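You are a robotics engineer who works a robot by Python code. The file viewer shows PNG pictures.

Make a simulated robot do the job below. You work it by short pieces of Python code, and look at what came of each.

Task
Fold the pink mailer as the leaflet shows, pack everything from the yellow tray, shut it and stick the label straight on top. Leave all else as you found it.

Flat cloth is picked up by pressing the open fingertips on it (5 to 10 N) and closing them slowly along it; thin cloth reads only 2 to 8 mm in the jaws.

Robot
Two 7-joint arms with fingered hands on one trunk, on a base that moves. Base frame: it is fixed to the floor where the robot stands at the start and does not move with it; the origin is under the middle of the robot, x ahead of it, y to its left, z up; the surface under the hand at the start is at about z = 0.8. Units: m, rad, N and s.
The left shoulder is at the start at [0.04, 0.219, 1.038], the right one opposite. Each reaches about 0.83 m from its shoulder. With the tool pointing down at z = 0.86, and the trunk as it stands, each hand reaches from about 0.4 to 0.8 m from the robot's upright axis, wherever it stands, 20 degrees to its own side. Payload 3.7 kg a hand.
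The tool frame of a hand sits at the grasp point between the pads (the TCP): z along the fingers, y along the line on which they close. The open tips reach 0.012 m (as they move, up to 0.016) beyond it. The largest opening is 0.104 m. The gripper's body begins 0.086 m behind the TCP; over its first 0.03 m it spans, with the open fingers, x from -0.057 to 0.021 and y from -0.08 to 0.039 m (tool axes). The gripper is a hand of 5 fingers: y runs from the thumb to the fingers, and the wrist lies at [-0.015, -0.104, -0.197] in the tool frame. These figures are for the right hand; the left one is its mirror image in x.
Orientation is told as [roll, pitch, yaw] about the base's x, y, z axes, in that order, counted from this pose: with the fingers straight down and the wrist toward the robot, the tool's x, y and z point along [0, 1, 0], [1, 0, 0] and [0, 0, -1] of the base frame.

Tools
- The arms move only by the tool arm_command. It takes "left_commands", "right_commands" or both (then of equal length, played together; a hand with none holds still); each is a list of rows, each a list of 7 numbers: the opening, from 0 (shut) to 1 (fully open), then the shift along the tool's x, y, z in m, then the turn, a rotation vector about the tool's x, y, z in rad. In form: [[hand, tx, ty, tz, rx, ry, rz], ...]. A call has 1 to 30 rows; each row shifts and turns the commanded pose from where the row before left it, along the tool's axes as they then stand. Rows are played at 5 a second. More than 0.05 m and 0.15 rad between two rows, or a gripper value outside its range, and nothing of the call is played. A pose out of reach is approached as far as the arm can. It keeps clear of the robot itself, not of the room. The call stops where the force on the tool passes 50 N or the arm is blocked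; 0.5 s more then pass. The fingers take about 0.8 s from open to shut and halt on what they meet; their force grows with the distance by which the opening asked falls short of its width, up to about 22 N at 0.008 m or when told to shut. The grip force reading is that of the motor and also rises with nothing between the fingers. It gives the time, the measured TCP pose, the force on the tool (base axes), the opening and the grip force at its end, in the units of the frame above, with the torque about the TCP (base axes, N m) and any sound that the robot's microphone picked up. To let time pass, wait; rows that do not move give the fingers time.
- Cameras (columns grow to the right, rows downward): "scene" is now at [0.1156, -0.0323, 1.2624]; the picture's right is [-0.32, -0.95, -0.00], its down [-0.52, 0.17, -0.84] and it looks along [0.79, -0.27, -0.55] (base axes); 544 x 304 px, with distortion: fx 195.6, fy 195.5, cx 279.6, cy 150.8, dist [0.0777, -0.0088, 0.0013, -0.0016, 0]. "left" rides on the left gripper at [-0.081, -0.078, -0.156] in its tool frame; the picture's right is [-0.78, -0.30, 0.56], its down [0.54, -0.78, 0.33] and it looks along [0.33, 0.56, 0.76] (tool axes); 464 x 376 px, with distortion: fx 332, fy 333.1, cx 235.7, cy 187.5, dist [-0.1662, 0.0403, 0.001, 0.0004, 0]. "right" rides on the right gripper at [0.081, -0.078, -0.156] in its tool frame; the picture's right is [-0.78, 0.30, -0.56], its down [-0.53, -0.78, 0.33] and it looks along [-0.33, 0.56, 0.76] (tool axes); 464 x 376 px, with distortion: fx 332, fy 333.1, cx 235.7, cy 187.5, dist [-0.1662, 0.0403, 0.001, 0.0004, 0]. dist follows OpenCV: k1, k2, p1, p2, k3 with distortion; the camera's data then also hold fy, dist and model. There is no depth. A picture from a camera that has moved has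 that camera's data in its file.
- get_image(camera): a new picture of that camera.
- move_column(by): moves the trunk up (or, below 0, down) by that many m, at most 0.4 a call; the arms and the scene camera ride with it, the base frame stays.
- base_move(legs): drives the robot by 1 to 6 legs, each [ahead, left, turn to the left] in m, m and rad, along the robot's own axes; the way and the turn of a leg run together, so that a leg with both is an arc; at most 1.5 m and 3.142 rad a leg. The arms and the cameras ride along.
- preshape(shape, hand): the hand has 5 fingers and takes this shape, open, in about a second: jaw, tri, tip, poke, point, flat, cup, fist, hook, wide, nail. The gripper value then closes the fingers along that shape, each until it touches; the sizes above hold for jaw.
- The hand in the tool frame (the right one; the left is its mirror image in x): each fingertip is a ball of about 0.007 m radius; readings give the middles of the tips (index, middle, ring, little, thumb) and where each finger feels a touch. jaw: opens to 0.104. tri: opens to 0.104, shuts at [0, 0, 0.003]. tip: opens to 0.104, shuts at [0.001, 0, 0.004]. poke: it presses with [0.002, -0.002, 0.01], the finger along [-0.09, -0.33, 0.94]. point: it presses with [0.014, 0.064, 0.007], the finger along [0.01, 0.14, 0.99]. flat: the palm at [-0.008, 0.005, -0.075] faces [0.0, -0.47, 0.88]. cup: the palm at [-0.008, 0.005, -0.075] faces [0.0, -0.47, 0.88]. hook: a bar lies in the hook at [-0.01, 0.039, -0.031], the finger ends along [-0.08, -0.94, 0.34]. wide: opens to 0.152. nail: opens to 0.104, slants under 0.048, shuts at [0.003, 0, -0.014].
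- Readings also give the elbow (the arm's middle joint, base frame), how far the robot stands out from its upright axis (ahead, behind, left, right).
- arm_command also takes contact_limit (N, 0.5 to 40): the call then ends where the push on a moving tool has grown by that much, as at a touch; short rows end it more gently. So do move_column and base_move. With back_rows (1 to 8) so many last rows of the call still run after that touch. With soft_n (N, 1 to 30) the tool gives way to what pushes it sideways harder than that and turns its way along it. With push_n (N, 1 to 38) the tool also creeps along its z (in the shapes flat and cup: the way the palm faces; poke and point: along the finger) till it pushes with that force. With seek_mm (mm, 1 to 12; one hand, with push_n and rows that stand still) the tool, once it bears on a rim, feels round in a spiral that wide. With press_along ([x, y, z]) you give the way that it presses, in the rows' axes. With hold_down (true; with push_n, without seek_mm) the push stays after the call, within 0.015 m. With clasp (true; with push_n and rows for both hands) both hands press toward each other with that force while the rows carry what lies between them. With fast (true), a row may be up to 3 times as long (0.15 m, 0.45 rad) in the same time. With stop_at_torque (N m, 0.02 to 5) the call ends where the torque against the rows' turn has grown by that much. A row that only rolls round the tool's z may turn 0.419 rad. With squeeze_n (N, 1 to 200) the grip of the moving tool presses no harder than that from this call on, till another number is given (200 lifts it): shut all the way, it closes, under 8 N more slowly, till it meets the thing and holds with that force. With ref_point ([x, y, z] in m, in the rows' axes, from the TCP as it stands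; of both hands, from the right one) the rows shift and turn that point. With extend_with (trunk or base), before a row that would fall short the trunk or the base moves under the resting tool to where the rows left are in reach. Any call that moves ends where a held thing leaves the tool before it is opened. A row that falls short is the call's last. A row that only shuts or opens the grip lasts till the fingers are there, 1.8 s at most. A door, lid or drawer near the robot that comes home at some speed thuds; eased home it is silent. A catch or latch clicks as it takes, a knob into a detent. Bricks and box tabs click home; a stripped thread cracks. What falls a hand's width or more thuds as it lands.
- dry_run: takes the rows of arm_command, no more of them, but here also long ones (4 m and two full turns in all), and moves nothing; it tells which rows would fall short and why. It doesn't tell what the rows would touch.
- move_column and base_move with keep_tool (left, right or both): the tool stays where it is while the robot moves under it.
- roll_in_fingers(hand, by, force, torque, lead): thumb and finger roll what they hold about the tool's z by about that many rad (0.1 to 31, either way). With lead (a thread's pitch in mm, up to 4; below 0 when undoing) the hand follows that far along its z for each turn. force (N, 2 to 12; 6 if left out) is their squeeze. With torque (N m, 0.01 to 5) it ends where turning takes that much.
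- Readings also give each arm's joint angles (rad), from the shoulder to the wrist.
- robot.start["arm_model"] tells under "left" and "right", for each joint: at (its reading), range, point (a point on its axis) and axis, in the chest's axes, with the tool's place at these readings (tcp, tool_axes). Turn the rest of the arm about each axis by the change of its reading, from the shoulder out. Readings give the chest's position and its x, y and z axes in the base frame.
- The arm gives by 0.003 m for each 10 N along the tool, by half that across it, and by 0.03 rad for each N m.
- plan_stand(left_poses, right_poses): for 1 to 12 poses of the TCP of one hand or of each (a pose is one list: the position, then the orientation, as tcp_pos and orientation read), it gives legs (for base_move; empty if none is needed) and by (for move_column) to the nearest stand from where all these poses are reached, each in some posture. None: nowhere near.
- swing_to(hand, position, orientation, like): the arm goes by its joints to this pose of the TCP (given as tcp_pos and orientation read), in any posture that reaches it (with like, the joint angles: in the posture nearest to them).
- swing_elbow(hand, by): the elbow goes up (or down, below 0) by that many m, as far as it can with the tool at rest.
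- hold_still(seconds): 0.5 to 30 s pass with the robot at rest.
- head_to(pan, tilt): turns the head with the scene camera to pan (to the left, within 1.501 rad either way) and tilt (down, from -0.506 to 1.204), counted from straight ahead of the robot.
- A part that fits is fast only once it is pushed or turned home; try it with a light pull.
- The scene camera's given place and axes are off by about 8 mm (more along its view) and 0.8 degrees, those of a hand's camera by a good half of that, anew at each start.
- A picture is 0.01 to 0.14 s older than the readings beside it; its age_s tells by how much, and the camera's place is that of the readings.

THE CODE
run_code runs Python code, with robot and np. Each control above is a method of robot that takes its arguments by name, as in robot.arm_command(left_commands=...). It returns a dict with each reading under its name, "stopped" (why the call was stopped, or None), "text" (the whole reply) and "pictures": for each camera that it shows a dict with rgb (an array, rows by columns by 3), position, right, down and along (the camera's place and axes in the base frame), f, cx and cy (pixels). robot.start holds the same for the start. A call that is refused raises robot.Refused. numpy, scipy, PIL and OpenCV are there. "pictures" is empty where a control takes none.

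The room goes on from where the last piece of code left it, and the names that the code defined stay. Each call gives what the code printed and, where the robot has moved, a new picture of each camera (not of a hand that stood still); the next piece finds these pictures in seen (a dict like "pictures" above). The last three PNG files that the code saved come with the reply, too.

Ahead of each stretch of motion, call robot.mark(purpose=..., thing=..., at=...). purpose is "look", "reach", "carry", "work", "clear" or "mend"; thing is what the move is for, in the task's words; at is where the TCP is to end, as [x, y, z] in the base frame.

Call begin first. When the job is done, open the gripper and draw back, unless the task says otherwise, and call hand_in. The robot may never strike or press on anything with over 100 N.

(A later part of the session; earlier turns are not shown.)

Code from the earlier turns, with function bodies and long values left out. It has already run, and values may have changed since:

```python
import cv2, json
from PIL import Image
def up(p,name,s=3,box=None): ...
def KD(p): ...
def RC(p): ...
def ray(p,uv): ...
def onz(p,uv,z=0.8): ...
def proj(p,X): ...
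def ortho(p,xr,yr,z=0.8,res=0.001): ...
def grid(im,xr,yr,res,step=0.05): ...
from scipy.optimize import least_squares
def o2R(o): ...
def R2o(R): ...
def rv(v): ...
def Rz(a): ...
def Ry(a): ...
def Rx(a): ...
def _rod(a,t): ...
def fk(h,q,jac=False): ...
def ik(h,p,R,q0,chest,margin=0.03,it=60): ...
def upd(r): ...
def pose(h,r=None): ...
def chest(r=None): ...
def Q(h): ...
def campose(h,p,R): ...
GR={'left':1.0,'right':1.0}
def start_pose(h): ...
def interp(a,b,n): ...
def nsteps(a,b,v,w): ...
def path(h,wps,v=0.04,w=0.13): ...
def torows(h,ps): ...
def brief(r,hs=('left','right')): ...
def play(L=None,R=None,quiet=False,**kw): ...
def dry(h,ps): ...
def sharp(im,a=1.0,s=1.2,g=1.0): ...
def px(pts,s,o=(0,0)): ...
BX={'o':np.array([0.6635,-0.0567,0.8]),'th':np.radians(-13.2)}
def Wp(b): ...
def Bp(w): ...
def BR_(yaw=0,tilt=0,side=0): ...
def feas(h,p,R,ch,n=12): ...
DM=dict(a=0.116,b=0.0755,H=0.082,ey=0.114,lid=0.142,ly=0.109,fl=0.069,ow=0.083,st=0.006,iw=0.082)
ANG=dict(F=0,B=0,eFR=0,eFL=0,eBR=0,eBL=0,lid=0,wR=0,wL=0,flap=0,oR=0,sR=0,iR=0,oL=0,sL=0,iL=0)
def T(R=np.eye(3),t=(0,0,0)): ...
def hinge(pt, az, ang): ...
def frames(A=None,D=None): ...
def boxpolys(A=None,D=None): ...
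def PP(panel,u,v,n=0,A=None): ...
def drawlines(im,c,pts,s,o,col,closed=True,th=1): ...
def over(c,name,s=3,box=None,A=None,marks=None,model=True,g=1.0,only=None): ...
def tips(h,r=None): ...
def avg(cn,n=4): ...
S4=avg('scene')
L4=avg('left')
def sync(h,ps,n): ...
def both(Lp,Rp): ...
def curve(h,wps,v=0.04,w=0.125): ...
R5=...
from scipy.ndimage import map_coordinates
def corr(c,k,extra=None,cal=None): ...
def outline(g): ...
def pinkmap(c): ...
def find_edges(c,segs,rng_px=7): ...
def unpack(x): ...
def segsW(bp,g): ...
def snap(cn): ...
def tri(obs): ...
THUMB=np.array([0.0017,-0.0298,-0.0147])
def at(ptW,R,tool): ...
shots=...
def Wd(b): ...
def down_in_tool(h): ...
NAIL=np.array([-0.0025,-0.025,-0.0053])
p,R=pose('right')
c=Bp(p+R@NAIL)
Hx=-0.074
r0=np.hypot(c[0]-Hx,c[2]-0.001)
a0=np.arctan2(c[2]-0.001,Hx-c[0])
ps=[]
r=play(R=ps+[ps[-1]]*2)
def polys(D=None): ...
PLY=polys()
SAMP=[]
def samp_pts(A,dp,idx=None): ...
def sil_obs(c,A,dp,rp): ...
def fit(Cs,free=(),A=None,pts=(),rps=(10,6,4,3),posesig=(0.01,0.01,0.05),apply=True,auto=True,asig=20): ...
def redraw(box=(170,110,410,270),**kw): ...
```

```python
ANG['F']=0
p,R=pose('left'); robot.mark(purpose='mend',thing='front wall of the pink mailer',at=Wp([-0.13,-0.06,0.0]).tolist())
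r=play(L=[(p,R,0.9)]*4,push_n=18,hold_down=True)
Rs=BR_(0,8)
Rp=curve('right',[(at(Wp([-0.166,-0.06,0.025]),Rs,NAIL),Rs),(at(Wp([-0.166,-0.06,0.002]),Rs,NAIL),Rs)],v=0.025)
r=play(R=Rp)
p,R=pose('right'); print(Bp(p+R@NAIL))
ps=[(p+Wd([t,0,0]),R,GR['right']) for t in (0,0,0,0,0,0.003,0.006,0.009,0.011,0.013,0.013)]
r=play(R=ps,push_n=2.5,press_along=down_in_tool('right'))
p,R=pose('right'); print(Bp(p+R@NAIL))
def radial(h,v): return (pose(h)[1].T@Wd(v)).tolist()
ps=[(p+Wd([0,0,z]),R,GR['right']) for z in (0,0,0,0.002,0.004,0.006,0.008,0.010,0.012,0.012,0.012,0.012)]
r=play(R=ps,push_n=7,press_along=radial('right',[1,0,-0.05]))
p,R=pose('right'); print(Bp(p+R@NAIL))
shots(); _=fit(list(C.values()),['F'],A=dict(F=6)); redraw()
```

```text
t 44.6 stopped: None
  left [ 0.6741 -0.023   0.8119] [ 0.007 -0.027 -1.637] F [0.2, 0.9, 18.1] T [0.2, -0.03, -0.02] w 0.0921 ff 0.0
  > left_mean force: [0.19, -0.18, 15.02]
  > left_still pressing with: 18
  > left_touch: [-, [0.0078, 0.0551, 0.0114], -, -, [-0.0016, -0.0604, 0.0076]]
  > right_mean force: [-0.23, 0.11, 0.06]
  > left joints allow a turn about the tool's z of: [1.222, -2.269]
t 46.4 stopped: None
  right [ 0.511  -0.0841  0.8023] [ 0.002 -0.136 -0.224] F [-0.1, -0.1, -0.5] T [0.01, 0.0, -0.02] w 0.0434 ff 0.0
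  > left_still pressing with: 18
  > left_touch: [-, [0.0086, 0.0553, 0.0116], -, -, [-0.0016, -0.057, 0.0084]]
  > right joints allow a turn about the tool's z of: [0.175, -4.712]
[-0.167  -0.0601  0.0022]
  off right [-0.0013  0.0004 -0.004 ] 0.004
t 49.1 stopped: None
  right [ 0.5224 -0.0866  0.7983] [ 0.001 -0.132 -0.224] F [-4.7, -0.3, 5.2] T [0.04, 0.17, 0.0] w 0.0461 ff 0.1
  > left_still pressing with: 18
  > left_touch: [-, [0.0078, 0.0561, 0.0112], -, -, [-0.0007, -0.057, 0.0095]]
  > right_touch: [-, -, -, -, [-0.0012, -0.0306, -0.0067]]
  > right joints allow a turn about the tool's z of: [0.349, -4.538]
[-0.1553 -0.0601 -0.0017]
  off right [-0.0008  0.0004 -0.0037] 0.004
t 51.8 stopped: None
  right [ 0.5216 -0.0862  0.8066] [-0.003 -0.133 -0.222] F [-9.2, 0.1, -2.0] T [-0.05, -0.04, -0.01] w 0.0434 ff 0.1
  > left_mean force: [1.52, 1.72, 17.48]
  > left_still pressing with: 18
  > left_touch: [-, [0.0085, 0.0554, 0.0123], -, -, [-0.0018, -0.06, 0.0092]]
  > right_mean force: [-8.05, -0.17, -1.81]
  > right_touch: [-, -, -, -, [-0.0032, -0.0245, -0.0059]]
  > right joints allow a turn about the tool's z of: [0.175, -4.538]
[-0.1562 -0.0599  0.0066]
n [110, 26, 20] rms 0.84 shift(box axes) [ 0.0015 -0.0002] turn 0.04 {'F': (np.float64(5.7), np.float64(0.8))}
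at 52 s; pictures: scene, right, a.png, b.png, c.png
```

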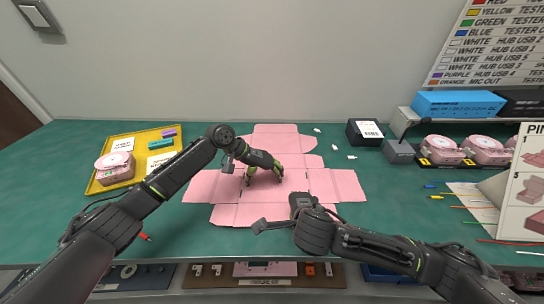

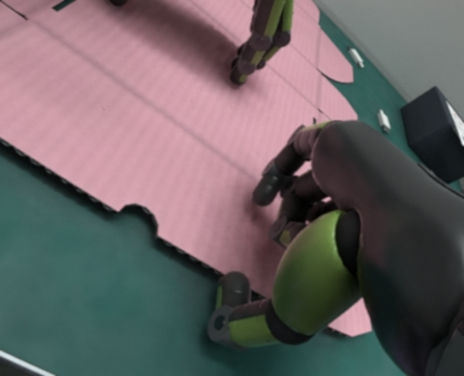

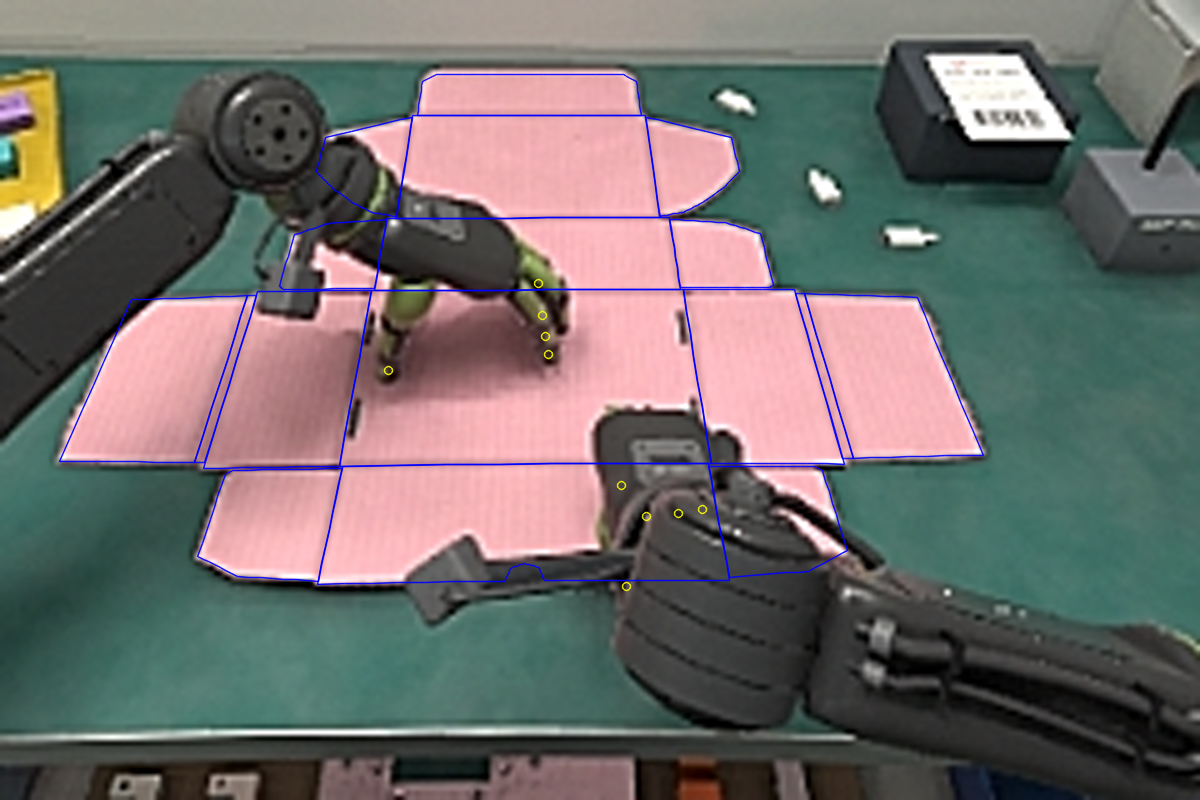

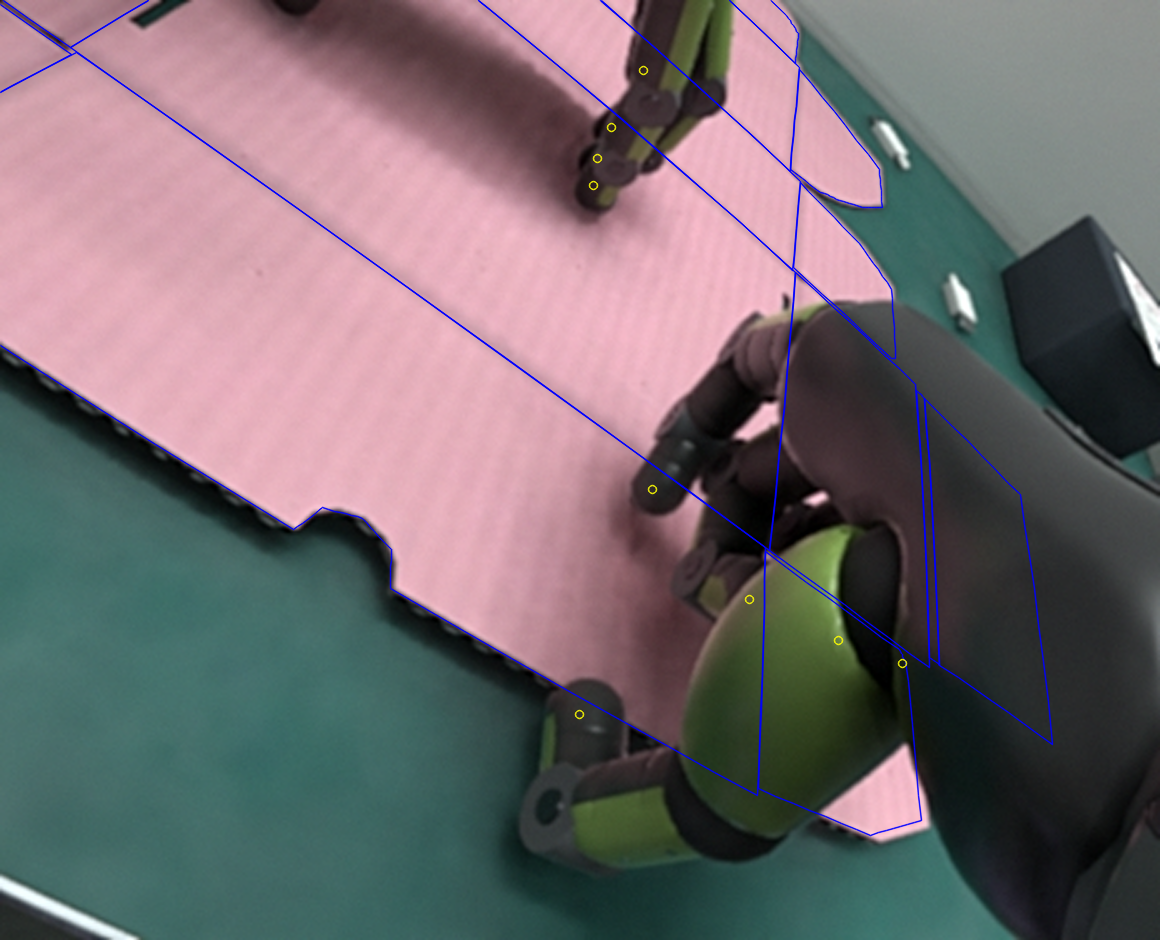

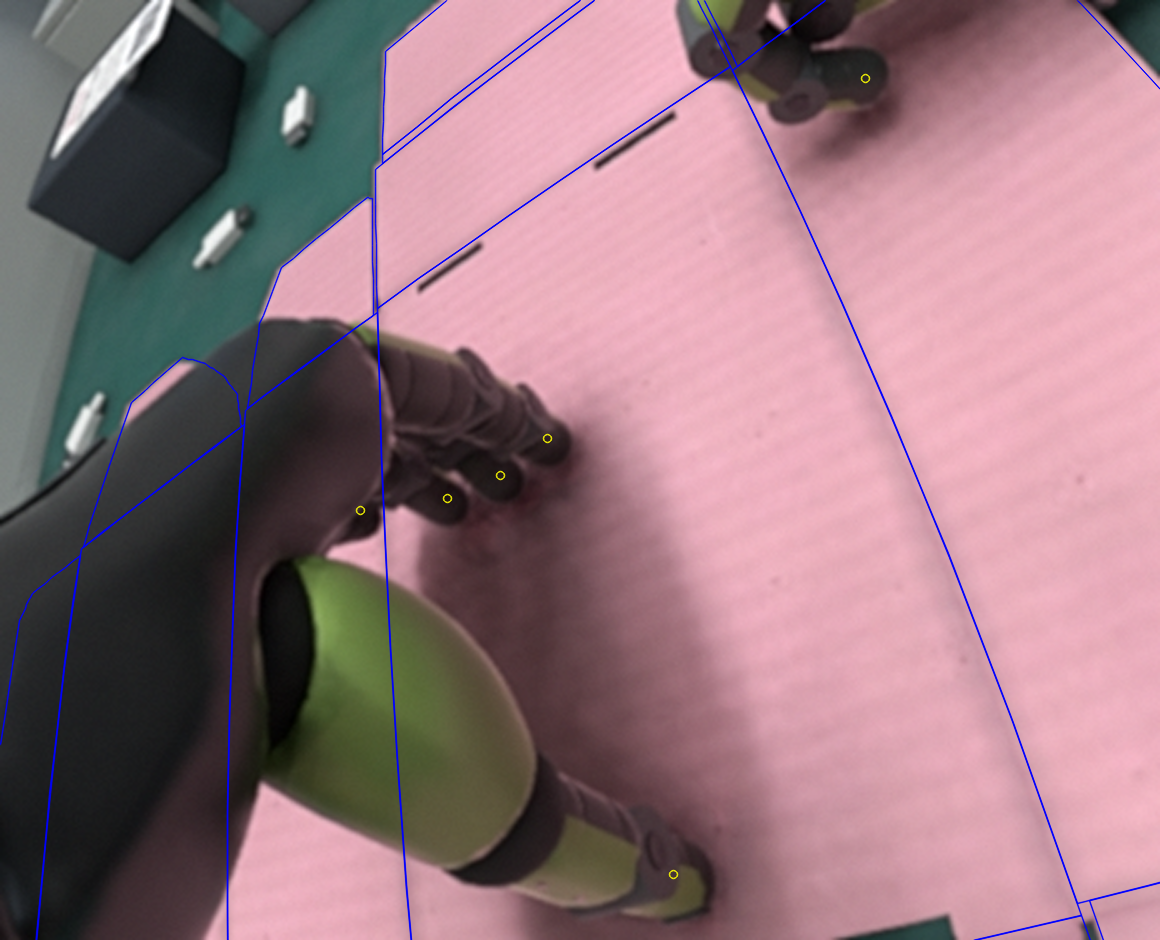

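```python
def arc_step(h,hingeB,outB,a1,n,tool,push,rot=0.0,still=2,**kw):
    """nail on the edge; hingeB point on crease, outB outward flat direction (box frame)"""
    p,R=pose(h); c=Bp(p+R@tool); out=np.array(outB,float); up_=np.array([0,0,1.]); d=c-np.array(hingeB)
    u=d@out; z=d[2]; rr=np.hypot(u,z); a0=np.arctan2(z,u); lat=d-u*out-z*up_; ax=np.cross(out,up_)
    ps=[]
    for t in np.linspace(0,1,n+1)[1:]:
        a=a0+(np.radians(a1)-a0)*t; Rn=rv(Wd(ax)*np.radians(rot*t))@R
        ps.append((at(Wp(np.array(hingeB)+lat+rr*(np.cos(a)*out+np.sin(a)*up_)),Rn,tool),Rn,GR[h]))
    am=(a0+np.radians(a1))/2; Rm=ps[len(ps)//2][1]
    pa=(Rm.T@Wd(-(np.cos(am)*out+np.sin(am)*up_))).tolist()
    ps=ps+[ps[-1]]*still
    r=play(**{h[0].upper():ps},push_n=push,press_along=pa,quiet=True,**kw)
    p,R=pose(h); d=Bp(p+R@tool)-np.array(hingeB); a=np.arctan2(d[2],d@out)
    Fm=np.array(r.get(h+'_mean force',r[h+'_force'])); Fb=Rz(-BX['th'])@Fm
    print('ang %.1f r %.4f Frad %.2f Ftan %.2f'%(np.degrees(a),np.hypot(d[2],d@out),Fb@(np.cos(a)*out+np.sin(a)*up_),-Fb@(-np.sin(a)*out+np.cos(a)*up_)),r.get(h+'_touch'),r['stopped'],[l for l in r['text'].split('\n') if 'sound' in l or 'hear' in l])
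    return r
robot.mark(purpose='work',thing='front wall of the pink mailer',at=Wp([-0.11,-0.06,0.05]).tolist())
HF=[-DM['b'],0,0.001]
r=arc_step('right',HF,[-1,0,0],16,7,NAIL,9,rot=4,still=3)
shots(cams=('scene','right')); _=fit(list(C.values()),['F'],A=dict(F=15)); redraw()
```

```text
ang 18.9 r 0.0663 Frad -0.20 Ftan -0.06 None None []
n [112, 36] rms 0.86 shift(box axes) [-0.0005 -0.0001] turn 0.24 {'F': (np.float64(0.1), np.float64(0.8))}
at 54 s; pictures: scene, right, a.png, b.png
```

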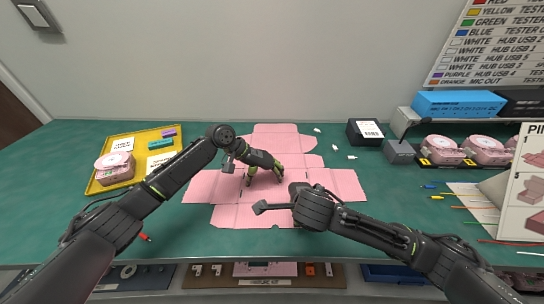

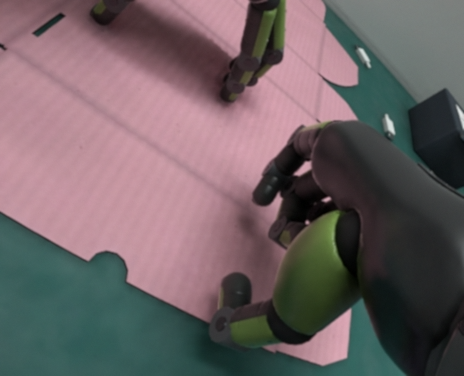

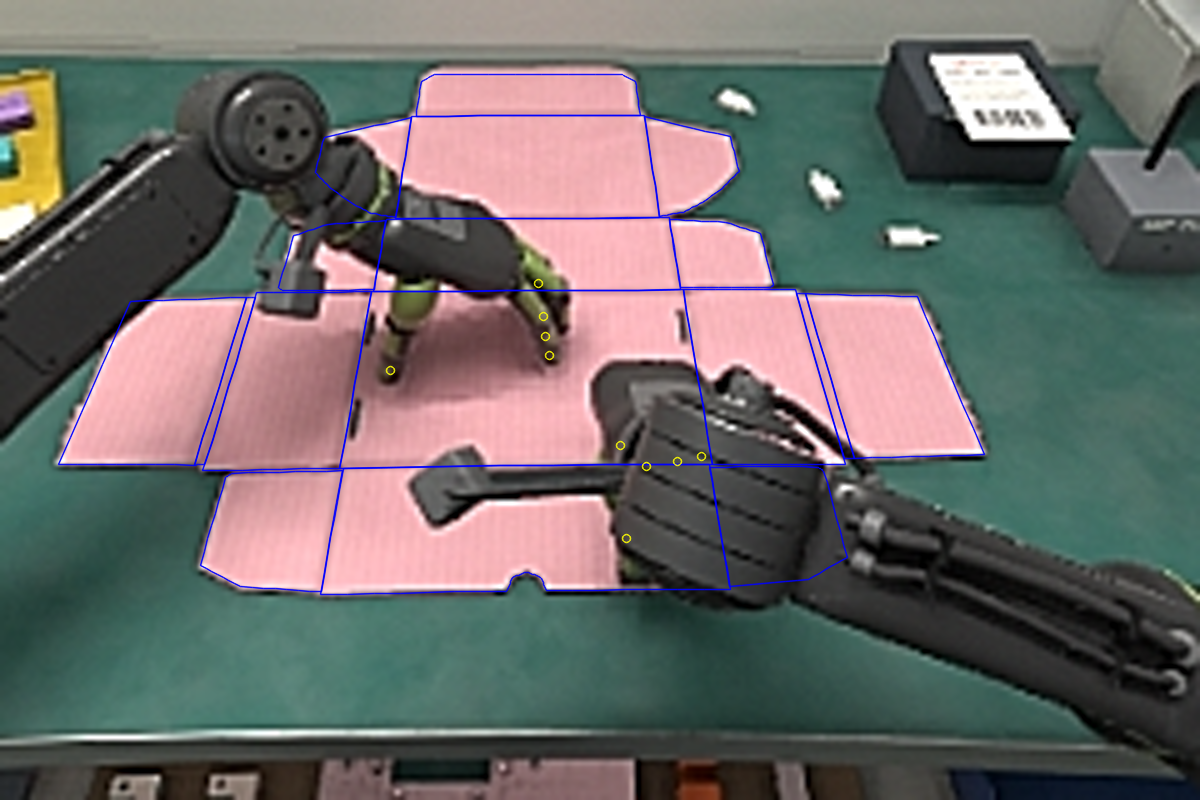

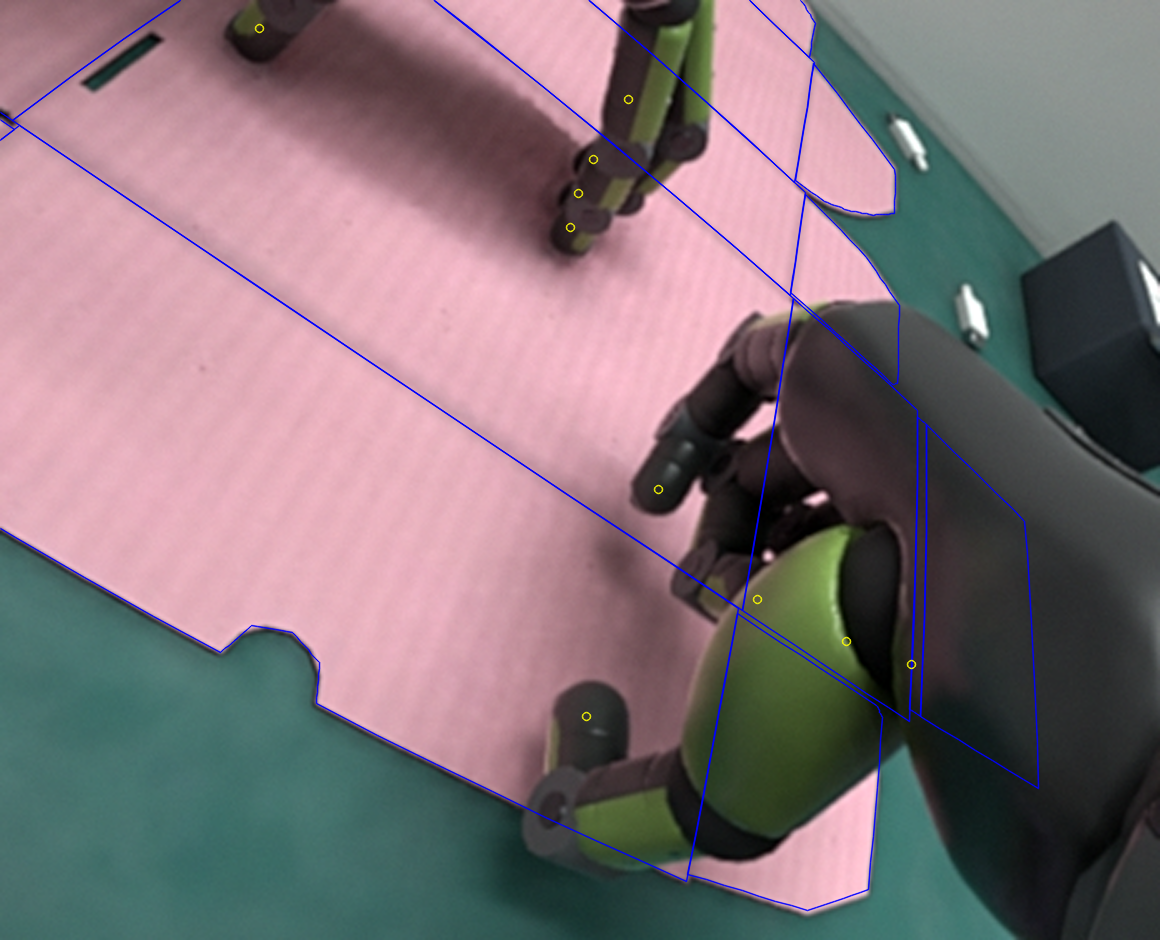

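```python
ANG['F']=0
def orthoB(c,xr,yr,z=0.0,res=0.0006,step=0.05,name='a.png',A=None,model=False):
    xs=np.arange(xr[1],xr[0],-res); ys=np.arange(yr[1],yr[0],-res); X,Y=np.meshgrid(xs,ys,indexing='ij')
    uv=proj(c,Wp(np.c_[X.ravel(),Y.ravel(),np.full(X.size,z)])).reshape(X.shape+(2,)).astype(np.float32)
    im=cv2.remap(np.ascontiguousarray(c['rgb']),uv[...,0],uv[...,1],cv2.INTER_CUBIC)
    Image.fromarray(grid(im,xr,yr,res,step)).save(name)
orthoB(corr(S4,'scene'),(-0.3,0.42),(-0.55,0.55),res=0.0007,name='a.png')
orthoB(C['scene'],(-0.3,0.42),(-0.55,0.55),res=0.0007,name='b.png')
orthoB(corr(L4,'left'),(-0.3,0.42),(-0.55,0.55),res=0.0007,name='c.png')
print(Bp(onz(corr(R5,'right'),px([[100,60],[280,415],[520,790],[740,1115]],3),BX['o'][2])))
print(Bp(onz(corr(L4,'left'),px([[870,1085],[1100,985],[1380,845]],3),BX['o'][2])))
print(BX)
```

```text
[[-0.2165  0.2036  0.    ]
 [-0.2286  0.0437  0.    ]
 [-0.2297 -0.078   0.    ]
 [-0.2322 -0.1721  0.    ]]
[[-0.227   0.1968  0.    ]
 [-0.2286  0.1094  0.    ]
 [-0.2299  0.0151  0.    ]]
{'o': array([ 0.6626, -0.0597,  0.8019]), 'th': np.float64(-0.2177567406315285)}
at 54 s; pictures: a.png, b.png, c.png
```

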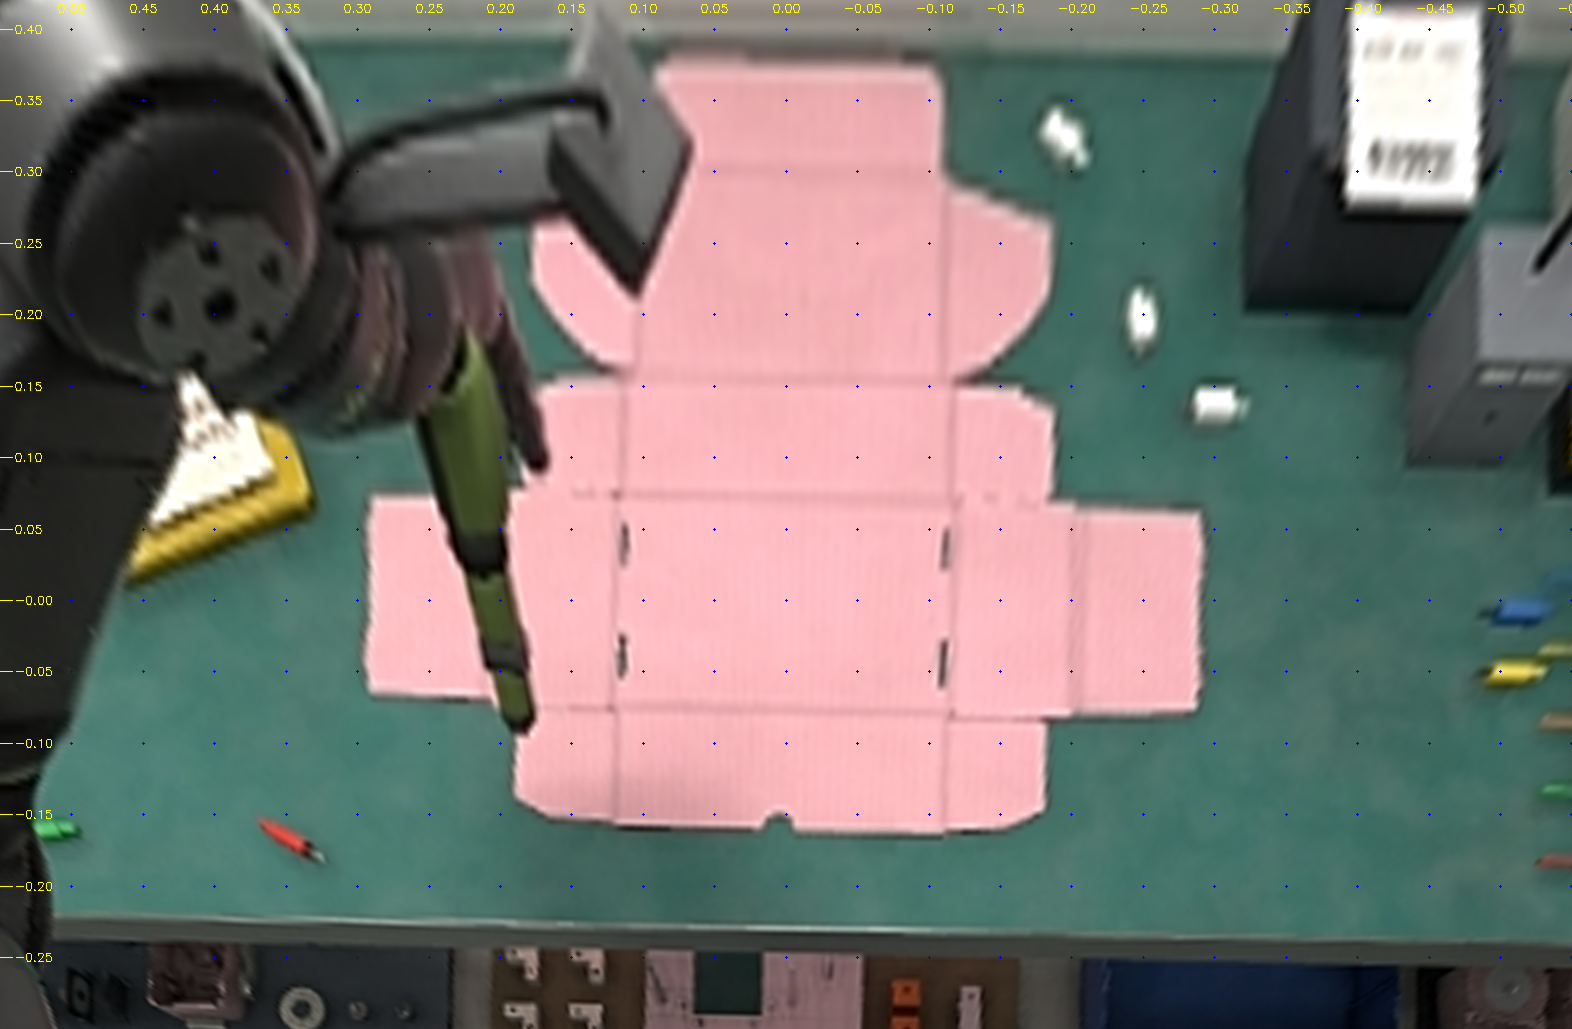

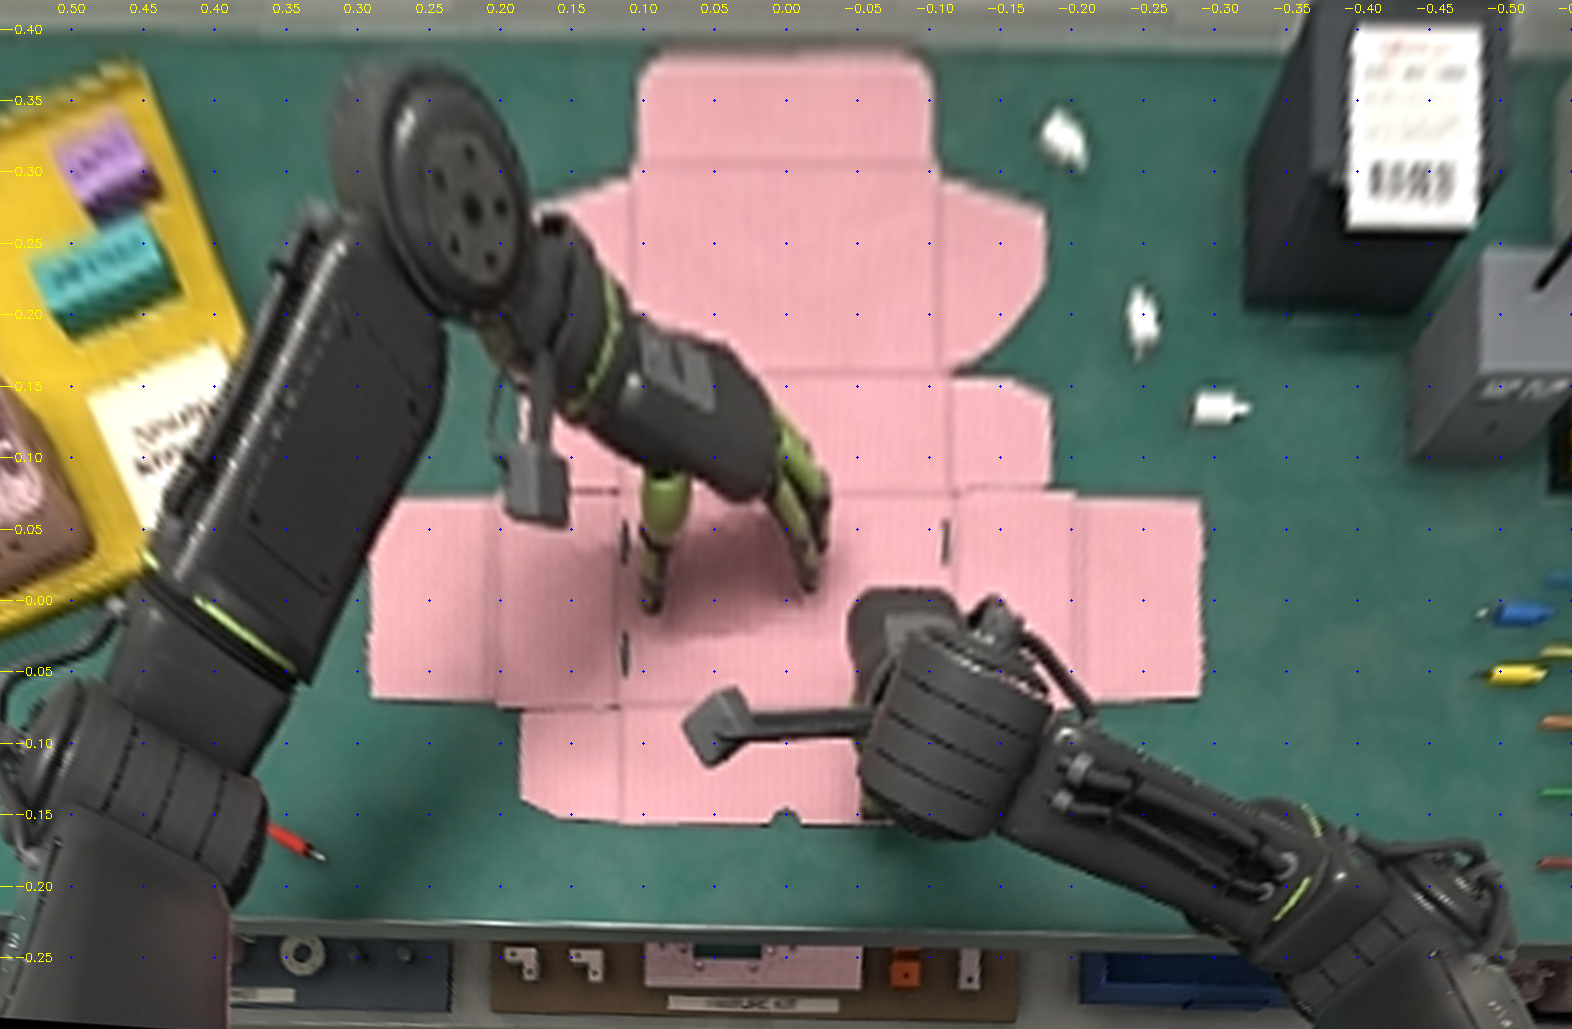

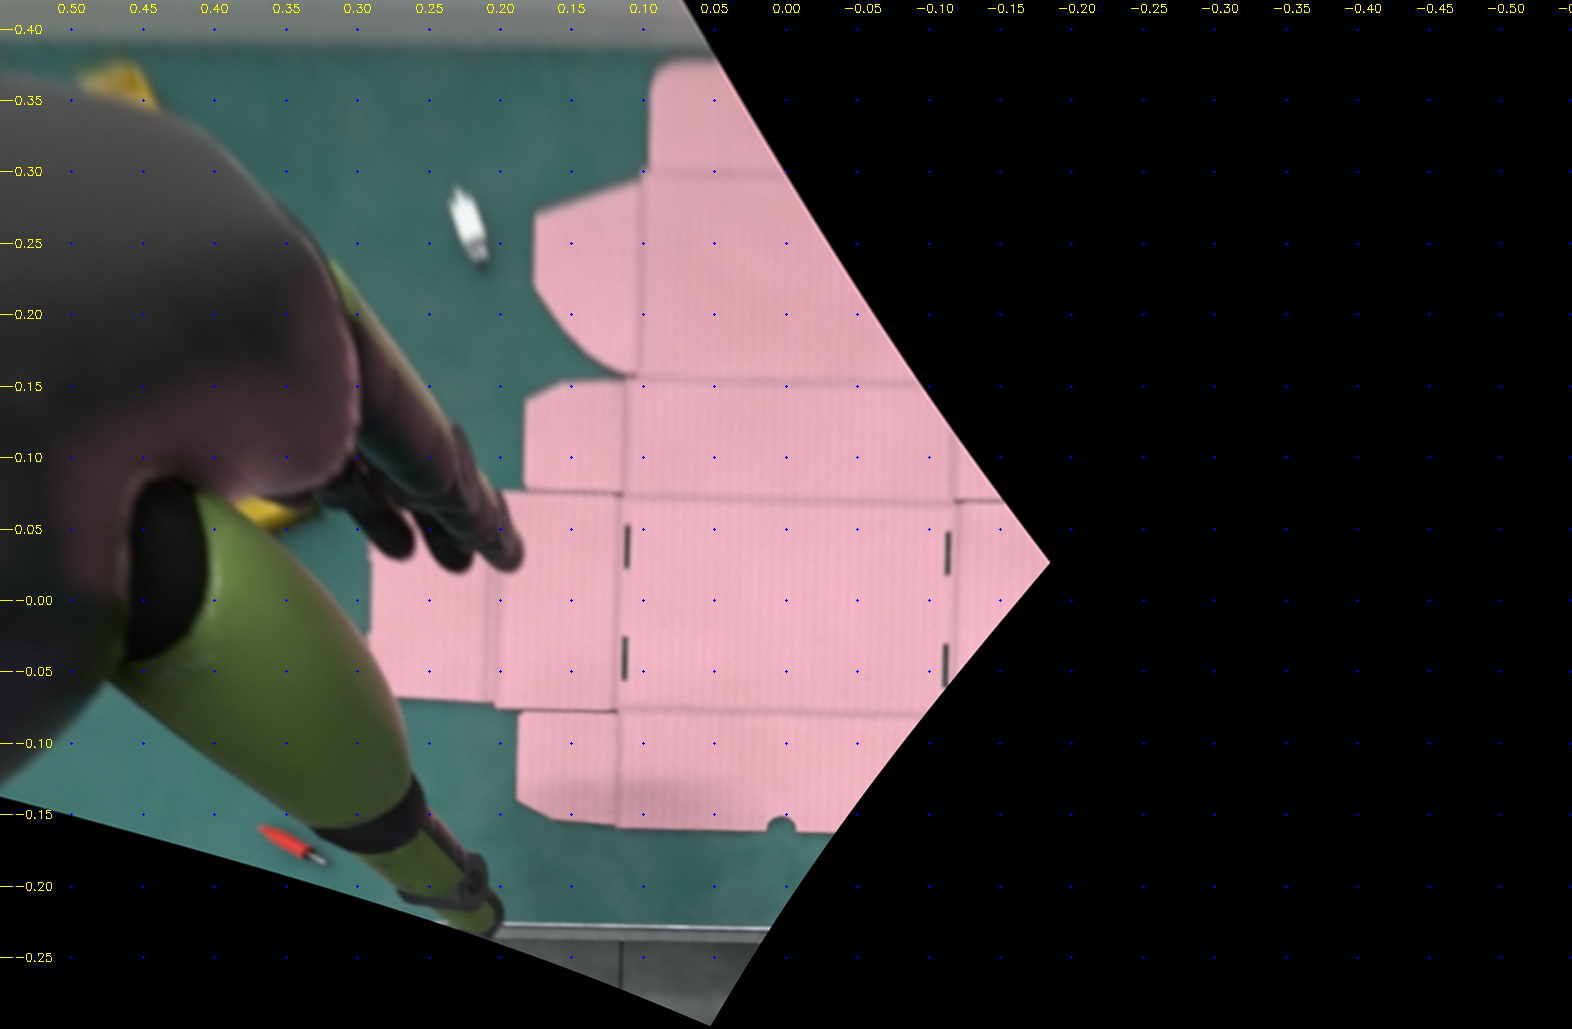

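```python
DM['fl']=0.077; PLY=polys(); SAMP=[]
for k,v in PLY.items():
    for a,b in zip(v,np.roll(v,-1,0)):
        L=np.linalg.norm(b-a)
        if L<0.012: continue
        for t in np.linspace(0.12,0.88,max(2,int(L/0.012))): SAMP.append((k,a+(b-a)*t,(b-a)/L))
TB={'o':Wp([-0.2292,0,0]),'th':BX['th']-0.0165}
def Tp(w): return (np.array(w,float)-TB['o'])@Rz(TB['th'])
def Tw(b): return TB['o']+np.array(b,float)@Rz(TB['th']).T
print(TB,Tp(chest()[0]))
INDEX=np.array([0.0003,0.0579,0.0013])
tests=[('right',[-0.145,-0.07,-0.009],(45,25,0),THUMB),('right',[-0.145,-0.07,-0.009],(20,25,0),THUMB),('right',[-0.06,-0.07,0.06],(20,0,0),THUMB),
('right',[0.24,-0.16,0.01],(0,0,45),INDEX),('right',[0.03,-0.15,0.17],(0,0,55),INDEX),('right',[-0.06,-0.275,-0.009],(80,25,0),THUMB),('right',[0,-0.11,0.17],(90,0,0),THUMB),('right',[0,-0.11,0.03],(90,0,0),(0,0,0)),
('left',[-0.07,0.035,0.01],(-90,0,0),(0,0,0)),('left',[0,0.035,0.01],(-80,0,0),(0,0,0)),('left',[0.18+0.085,0.235,0.007],(0,-3,0),(0,0.054,0.004)),('right',[0.18+0.085,-0.235,0.007],(0,-8,0),(0,0.029,-0.013))]
for d in(0.44,0.47,0.50,0.53):
  for hz in(0.07,):
    ch=(Wp([-d,0,0.235+hz]),Rz(BX['th'])); out=[]
    for h,b,a,tl in tests:
        R=BR_(*a); f=feas(h,at(Wp(b),R,tl),R,ch,6); out.append('--' if f is None else '%.2f'%f[0])
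    print(d,hz,out)
```

```text
{'o': array([ 0.4389, -0.0101,  0.8019]), 'th': np.float64(-0.23425674063152852)} [-0.3013 -0.0101  0.3074]
0.44 0.07 ['0.07', '0.03', '0.28', '1.10', '0.23', '0.63', '0.51', '0.72', '0.54', '0.74', '0.83', '0.84']
0.47 0.07 ['0.15', '0.09', '0.38', '1.00', '0.33', '0.71', '0.49', '0.69', '0.65', '0.81', '0.86', '0.50']
0.5 0.07 ['0.23', '0.16', '0.50', '0.82', '0.44', '0.77', '0.48', '0.66', '0.77', '0.80', '0.67', '--']
0.53 0.07 ['0.32', '0.24', '0.61', '0.48', '0.56', '0.75', '0.46', '0.63', '0.76', '0.79', '--', '--']
at 54 s; pictures: none, as the robot has not moved
```

```python
LMID=np.array([0.0112,0.0538,0.005]); RIDX=np.array([0.0003,0.0292,-0.0131])
robot.mark(purpose='mend',thing='pink mailer',at=Wp([0.03,0.225,0.012]).tolist())
RLh=BR_(-5,-4); RRh=BR_(5,-8)
Lp=curve('left',[(pose('left')[0]+[0,0,0.025],None),(at(Wp([0.10,0.235,0.05]),RLh,LMID),RLh)])
Rp=curve('right',[(at(Wp([0.10,-0.235,0.05]),RRh,RIDX),RRh)])
Lp,Rp=both(Lp,Rp)
r=robot.dry_run(left_commands=torows('left',Lp),right_commands=torows('right',Rp)); print(r['text'][:300])
if 'short' not in r['text']:
    r=play(Lp,Rp)
    r=upd(robot.base_move(legs=[[-0.12,0,0]])); print(Tp(chest()[0]))
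    Lp=curve('left',[(at(Wp([0.088,0.235,0.012]),RLh,LMID),RLh)],v=0.03); Rp=curve('right',[(at(Wp([0.088,-0.235,0.012]),RRh,RIDX),RRh)],v=0.03)
    Lp,Rp=both(Lp,Rp)
    r=robot.dry_run(left_commands=torows('left',Lp),right_commands=torows('right',Rp)); print(r['text'][:300])
    if 'short' not in r['text']: r=play(Lp,Rp)
    shots(box=(150,90,410,250)); _=fit(list(C.values())); print(Bp(tips('left')),Bp(tips('right')))
```

```text
every row is in reach
left fingertips at the last pose, as now bent (base frame): [[0.805, 0.132, 0.839], [0.81, 0.148, 0.841], [0.816, 0.163, 0.843], [0.821, 0.178, 0.861], [0.704, 0.17, 0.849]]
right fingertips at the last pose, as now bent (base frame): [[0.709, -0.31, 0.852], [0.68, -0.316, 0.89
  off left [-0.0006  0.0009 -0.0143] 0.008
t 57.7 stopped: None
  left [0.7562 0.1544 0.8464] [-0.001  0.078 -0.305] F [-0.5, -0.7, 0.2] T [0.02, 0.01, -0.02] w 0.0929 ff 0.0
  right [ 0.6793 -0.3058  0.8427] [ 0.     0.14  -0.128] F [-0.7, 0.4, -0.3] T [-0.03, 0.01, -0.02] w 0.0439 ff 0.0
  > left joints allow a turn about the tool's z of: [1.745, -2.269]
  > right joints allow a turn about the tool's z of: [1.745, -1.222]
[-0.4178 -0.0107  0.3074]
every row is in reach
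left fingertips at the last pose, as now bent (base frame): [[0.794, 0.135, 0.815], [0.8, 0.151, 0.815], [0.806, 0.166, 0.819], [0.81, 0.181, 0.836], [0.693, 0.173, 0.823]]
right fingertips at the last pose, as now bent (base frame): [[0.697, -0.308, 0.815], [0.668, -0.314, 0.8
t 61.8 stopped: None
  left [0.746  0.1565 0.8222] [-0.002  0.073 -0.303] F [0.3, 0.4, -0.2] T [0.0, -0.03, -0.02] w 0.0929 ff 0.1
  right [ 0.6674 -0.305   0.8069] [-0.002  0.141 -0.131] F [-0.3, 0.1, 1.0] T [0.02, -0.03, -0.01] w 0.0439 ff 0.0
  > left joints allow a turn about the tool's z of: [0.698, -1.222]
  > right joints allow a turn about the tool's z of: [0.698, -0.175]
n [145, 26, 27] rms 0.56 shift(box axes) [0.0002 0.0004] turn 0.01 {}
[[ 0.0874  0.2181  0.0134]
 [ 0.089   0.2348  0.0122]
 [ 0.0914  0.2509  0.0165]
 [ 0.0939  0.2668  0.0334]
 [-0.0203  0.233   0.0209]] [[ 0.0881 -0.2359  0.0138]
 [ 0.0604 -0.248   0.0515]
 [ 0.0604 -0.2641  0.0613]
 [ 0.0618 -0.2759  0.0677]
 [ 0.0299 -0.2401  0.0241]]
at 62 s; pictures: scene, right, left, a.png, b.png, c.png
```

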